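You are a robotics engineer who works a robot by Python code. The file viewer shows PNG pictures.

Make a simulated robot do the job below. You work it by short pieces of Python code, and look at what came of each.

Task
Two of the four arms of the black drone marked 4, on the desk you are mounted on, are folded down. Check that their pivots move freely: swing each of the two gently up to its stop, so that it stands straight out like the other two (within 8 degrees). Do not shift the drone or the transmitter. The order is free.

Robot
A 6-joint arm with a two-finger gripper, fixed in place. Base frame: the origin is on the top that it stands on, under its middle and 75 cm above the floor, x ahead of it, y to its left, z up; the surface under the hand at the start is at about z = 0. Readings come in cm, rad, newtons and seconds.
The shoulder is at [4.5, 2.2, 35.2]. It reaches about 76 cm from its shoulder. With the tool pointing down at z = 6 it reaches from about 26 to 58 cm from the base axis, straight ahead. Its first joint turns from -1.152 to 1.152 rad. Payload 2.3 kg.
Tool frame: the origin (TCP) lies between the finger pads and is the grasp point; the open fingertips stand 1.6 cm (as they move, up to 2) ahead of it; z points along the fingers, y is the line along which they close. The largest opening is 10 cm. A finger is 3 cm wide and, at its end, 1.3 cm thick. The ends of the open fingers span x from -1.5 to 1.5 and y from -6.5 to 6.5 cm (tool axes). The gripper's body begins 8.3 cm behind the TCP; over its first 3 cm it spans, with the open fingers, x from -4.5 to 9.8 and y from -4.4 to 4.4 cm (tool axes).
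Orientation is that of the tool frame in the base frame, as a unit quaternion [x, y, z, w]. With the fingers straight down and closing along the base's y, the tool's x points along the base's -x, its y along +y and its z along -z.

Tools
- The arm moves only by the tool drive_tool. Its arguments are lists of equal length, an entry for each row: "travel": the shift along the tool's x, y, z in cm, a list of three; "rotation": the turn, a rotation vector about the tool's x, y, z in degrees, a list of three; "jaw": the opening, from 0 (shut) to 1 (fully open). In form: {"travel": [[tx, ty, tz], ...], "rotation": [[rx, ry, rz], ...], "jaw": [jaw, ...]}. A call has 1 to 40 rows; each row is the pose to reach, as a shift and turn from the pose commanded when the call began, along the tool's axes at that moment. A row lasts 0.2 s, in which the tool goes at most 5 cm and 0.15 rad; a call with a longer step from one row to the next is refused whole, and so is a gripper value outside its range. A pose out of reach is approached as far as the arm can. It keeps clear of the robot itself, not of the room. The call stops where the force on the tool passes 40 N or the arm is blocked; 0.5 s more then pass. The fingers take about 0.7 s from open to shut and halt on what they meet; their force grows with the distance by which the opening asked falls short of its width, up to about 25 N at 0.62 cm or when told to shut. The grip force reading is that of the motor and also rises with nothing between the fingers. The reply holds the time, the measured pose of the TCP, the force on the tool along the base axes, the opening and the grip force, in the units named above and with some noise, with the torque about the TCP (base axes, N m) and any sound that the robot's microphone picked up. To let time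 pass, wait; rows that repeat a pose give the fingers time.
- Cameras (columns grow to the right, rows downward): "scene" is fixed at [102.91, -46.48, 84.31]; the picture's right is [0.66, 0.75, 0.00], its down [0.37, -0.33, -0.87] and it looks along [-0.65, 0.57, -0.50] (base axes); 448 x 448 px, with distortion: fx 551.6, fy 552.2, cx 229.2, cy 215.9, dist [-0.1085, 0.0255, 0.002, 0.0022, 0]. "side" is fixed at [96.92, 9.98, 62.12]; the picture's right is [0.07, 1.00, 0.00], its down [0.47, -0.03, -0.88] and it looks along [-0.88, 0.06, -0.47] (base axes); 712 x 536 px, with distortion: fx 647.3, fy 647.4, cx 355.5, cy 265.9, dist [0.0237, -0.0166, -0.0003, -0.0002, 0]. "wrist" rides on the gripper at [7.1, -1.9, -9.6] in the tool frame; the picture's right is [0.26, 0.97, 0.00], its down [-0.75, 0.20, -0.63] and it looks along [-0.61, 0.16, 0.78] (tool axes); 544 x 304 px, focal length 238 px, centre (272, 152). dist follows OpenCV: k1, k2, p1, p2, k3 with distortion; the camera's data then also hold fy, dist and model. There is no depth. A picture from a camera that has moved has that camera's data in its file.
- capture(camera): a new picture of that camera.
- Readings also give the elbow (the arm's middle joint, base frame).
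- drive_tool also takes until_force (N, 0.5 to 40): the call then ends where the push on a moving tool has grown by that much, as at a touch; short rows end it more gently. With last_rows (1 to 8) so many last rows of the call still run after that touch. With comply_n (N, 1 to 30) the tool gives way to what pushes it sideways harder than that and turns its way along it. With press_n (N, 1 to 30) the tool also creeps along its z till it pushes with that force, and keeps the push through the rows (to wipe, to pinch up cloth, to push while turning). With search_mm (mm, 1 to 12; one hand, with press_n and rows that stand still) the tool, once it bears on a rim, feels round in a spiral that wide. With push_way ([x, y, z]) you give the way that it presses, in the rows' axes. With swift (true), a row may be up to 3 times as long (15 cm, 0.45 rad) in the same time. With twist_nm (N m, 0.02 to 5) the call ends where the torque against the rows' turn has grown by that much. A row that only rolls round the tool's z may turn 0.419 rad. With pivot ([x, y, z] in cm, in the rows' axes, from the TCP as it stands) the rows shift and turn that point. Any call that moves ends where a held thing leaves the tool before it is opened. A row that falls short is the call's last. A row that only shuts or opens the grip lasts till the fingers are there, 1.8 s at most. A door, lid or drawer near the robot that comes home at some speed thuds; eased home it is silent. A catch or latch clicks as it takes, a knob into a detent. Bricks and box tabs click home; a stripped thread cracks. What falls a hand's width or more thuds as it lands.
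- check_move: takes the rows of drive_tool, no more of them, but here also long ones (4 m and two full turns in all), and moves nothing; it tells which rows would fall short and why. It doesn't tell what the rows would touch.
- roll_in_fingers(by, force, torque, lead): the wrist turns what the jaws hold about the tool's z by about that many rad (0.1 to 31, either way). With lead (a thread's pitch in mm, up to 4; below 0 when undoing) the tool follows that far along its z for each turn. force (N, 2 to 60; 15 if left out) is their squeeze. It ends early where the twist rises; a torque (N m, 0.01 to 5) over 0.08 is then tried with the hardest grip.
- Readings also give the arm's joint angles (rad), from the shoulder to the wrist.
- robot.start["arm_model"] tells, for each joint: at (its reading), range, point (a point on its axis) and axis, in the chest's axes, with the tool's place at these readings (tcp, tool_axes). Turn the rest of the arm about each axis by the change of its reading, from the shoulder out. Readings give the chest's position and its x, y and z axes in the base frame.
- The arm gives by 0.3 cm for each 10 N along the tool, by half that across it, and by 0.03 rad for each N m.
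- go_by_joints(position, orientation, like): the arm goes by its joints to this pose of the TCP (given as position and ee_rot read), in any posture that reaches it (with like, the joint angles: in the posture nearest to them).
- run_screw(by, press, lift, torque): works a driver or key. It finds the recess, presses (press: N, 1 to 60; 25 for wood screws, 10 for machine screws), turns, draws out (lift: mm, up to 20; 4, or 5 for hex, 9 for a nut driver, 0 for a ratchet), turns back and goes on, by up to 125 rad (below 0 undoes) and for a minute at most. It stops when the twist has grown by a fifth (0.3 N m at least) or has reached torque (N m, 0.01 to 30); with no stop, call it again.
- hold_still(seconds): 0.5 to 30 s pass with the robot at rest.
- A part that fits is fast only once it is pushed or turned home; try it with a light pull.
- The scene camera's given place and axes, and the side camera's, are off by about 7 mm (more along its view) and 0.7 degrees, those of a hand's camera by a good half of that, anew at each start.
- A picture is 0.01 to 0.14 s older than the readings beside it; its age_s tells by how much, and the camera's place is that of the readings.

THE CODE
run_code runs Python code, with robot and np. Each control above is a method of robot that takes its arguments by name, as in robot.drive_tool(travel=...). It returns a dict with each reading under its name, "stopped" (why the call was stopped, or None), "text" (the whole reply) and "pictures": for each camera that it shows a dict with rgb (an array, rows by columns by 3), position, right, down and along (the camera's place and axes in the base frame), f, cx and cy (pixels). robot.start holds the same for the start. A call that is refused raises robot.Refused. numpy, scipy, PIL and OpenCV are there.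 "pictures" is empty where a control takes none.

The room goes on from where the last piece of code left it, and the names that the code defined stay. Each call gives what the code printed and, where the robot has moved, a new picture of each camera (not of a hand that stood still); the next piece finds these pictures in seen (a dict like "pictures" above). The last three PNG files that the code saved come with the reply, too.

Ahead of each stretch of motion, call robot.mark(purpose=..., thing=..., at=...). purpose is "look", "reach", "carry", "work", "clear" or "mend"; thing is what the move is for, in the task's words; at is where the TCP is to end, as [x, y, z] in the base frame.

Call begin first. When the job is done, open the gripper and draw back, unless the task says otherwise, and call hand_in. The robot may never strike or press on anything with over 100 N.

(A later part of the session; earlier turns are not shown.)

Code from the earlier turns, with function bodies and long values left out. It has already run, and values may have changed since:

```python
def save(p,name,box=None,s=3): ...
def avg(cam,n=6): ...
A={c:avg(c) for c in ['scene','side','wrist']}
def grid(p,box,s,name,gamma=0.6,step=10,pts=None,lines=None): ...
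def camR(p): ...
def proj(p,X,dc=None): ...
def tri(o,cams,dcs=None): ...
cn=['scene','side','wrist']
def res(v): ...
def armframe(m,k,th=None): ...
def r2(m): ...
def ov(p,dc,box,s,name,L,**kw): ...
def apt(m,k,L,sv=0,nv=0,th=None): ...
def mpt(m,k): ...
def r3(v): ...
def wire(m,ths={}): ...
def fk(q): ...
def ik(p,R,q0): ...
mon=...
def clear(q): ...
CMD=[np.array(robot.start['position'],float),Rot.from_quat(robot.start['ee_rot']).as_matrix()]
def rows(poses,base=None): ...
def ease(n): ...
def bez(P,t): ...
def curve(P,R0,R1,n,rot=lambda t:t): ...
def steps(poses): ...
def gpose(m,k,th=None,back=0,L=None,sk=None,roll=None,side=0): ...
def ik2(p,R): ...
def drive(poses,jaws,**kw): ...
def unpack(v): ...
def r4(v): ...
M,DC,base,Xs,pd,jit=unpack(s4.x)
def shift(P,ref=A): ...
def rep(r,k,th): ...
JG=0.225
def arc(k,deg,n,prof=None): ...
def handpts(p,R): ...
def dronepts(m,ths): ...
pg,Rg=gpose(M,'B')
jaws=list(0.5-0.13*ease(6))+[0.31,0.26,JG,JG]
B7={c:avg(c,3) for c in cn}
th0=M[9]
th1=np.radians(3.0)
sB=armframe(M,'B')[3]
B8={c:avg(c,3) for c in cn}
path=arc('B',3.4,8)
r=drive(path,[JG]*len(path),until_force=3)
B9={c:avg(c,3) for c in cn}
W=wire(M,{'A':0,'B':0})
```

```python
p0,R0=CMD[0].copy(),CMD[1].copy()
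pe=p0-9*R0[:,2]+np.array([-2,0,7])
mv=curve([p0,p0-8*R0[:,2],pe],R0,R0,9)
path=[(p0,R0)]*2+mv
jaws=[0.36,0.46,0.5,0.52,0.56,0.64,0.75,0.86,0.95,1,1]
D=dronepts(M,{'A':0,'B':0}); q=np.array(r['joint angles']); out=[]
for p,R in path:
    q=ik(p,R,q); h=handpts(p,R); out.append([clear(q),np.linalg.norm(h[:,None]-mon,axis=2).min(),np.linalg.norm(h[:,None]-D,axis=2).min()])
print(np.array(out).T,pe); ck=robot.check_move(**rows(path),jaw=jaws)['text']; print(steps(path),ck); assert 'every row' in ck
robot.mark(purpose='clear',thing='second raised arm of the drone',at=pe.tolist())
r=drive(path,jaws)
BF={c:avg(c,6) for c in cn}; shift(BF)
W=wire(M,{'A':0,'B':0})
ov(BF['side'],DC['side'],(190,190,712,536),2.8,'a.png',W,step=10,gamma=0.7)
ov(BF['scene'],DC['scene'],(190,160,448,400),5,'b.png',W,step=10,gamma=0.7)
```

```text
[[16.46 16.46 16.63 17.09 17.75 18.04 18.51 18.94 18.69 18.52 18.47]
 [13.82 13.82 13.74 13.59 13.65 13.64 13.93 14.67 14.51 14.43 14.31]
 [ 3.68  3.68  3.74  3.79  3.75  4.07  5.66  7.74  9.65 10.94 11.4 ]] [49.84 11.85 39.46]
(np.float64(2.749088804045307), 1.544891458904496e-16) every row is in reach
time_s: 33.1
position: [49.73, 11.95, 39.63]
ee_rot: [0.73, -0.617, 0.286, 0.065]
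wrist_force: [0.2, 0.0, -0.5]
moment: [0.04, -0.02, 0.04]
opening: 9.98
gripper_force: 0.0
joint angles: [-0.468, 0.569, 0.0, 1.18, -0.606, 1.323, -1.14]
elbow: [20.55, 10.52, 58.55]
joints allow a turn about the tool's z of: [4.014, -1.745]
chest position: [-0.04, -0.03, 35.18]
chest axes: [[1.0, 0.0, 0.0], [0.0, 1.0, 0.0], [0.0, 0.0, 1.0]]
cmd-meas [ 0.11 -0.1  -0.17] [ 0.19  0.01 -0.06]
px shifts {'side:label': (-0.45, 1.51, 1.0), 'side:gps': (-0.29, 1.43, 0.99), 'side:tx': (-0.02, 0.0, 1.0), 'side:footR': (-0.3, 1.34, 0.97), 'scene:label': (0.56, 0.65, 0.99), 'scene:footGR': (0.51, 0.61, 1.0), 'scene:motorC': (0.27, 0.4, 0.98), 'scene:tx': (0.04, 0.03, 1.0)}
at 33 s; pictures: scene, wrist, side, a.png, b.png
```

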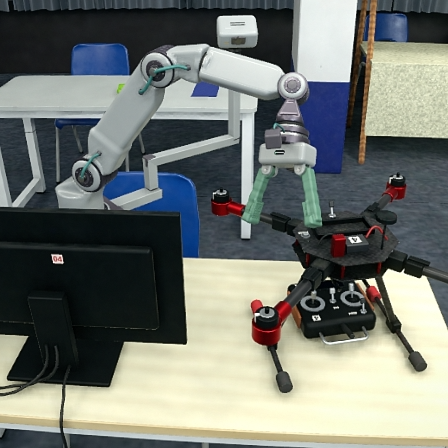

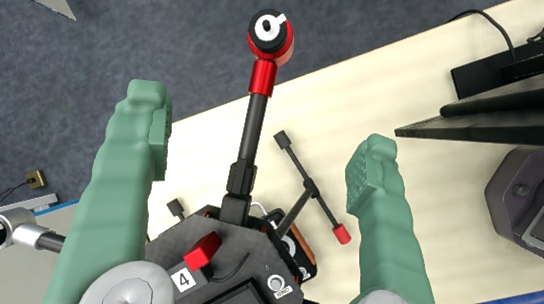

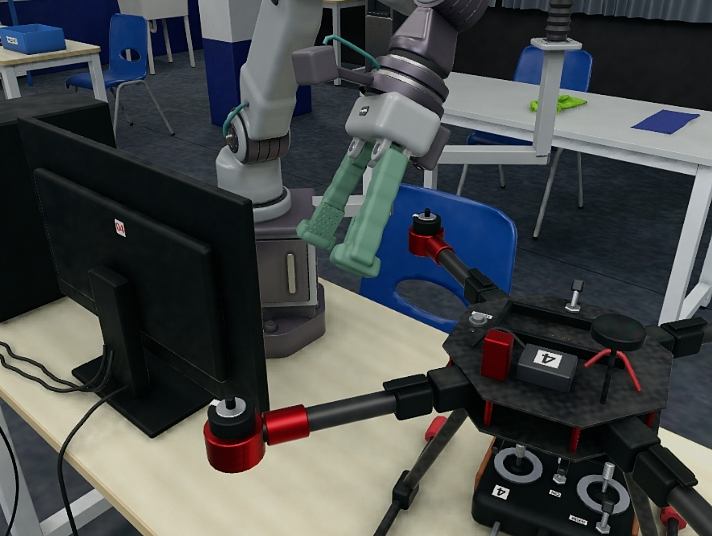

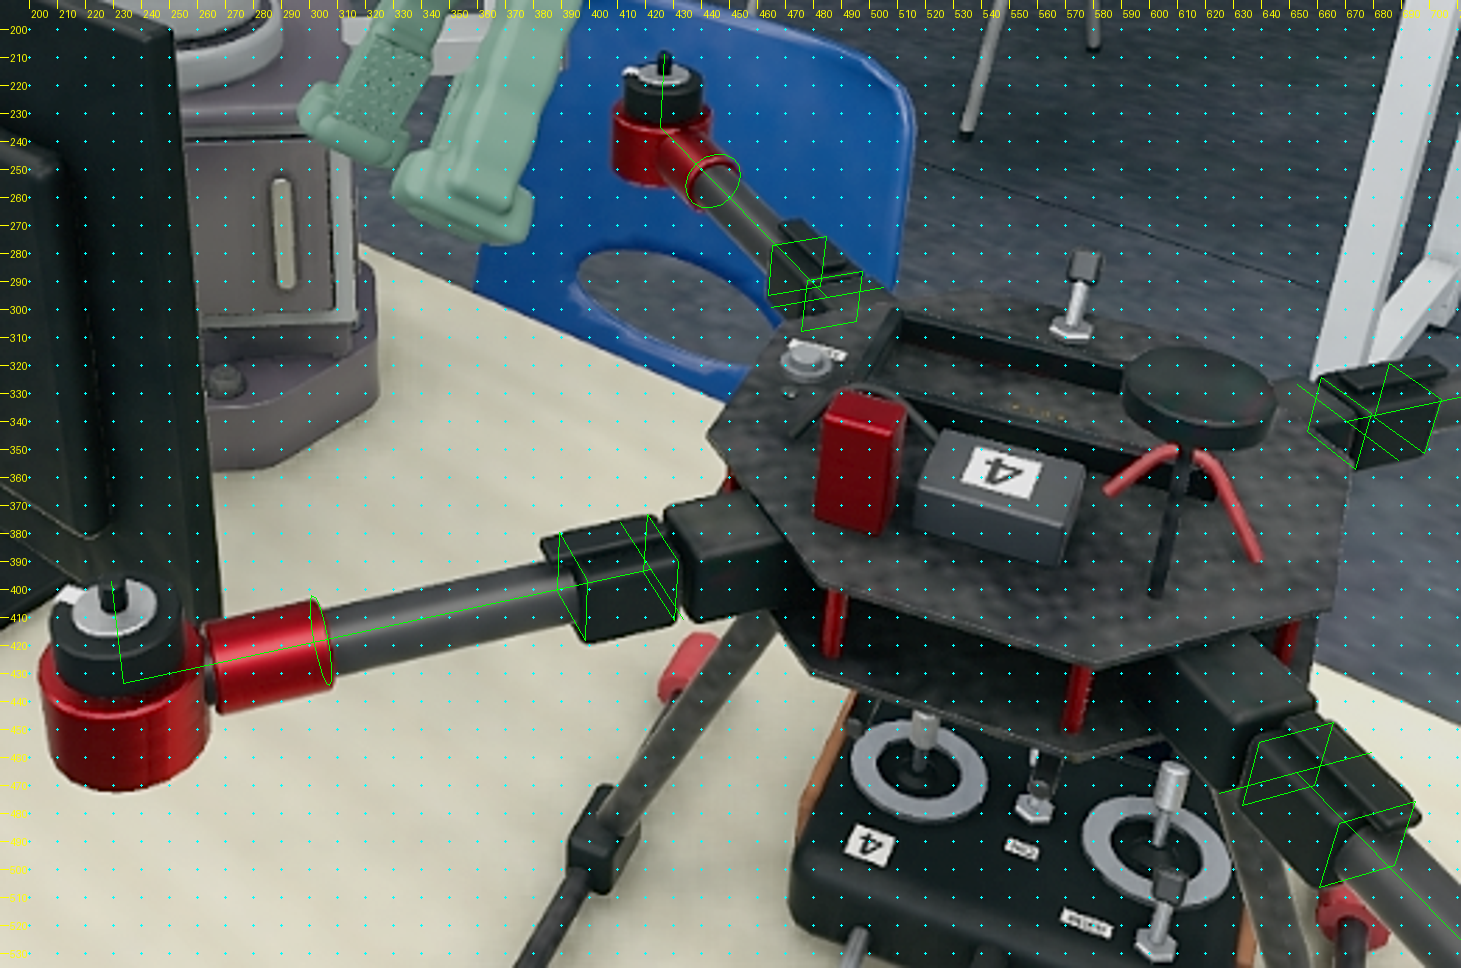

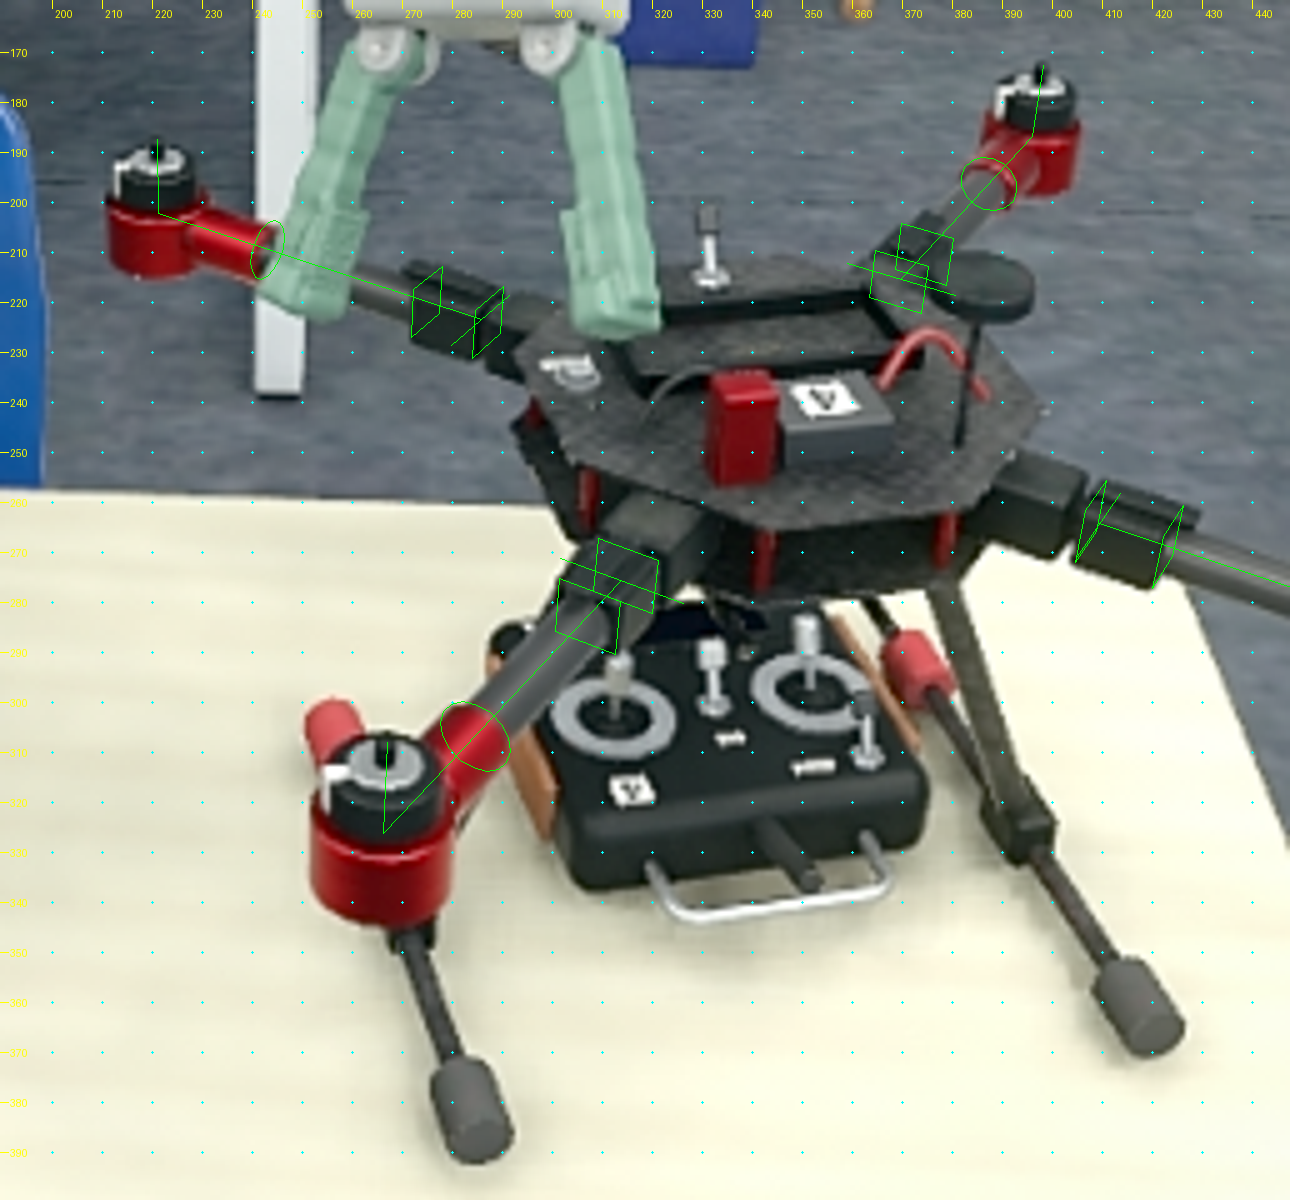

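```python
for k,o in dict(A=dict(scene=(221,188),side=(426.7,208.5)),B=dict(scene=(266.6,307.3),side=(229.5,398))).items():
    X,e=tri(o,BF,DC); print(k,X,e,'deg below level',np.degrees((M[4]+M[7]-X[2])/M[5]))
a=tri(dict(scene=(354,238.7),side=(548,357)),A,DC)[0]; b=tri(dict(scene=(354.56,239.35),side=(547.55,358.51)),A,DC)[0]; print('drone moved',b-a,np.linalg.norm(b-a))
```

```text
A [19.64 24.75 29.04] [ 0.01 -0.65 -0.11  0.36] deg below level -0.21508112028064258
B [55.95  2.88 28.9 ] [ 0.25  0.91  0.09 -0.46] deg below level 0.25685376069161175
drone moved [ 0.22 -0.11  0.01] 0.24705924481112598
at 33 s; pictures: none, as the robot has not moved
```

Request:
hand_in()

```text
Handed in.
```

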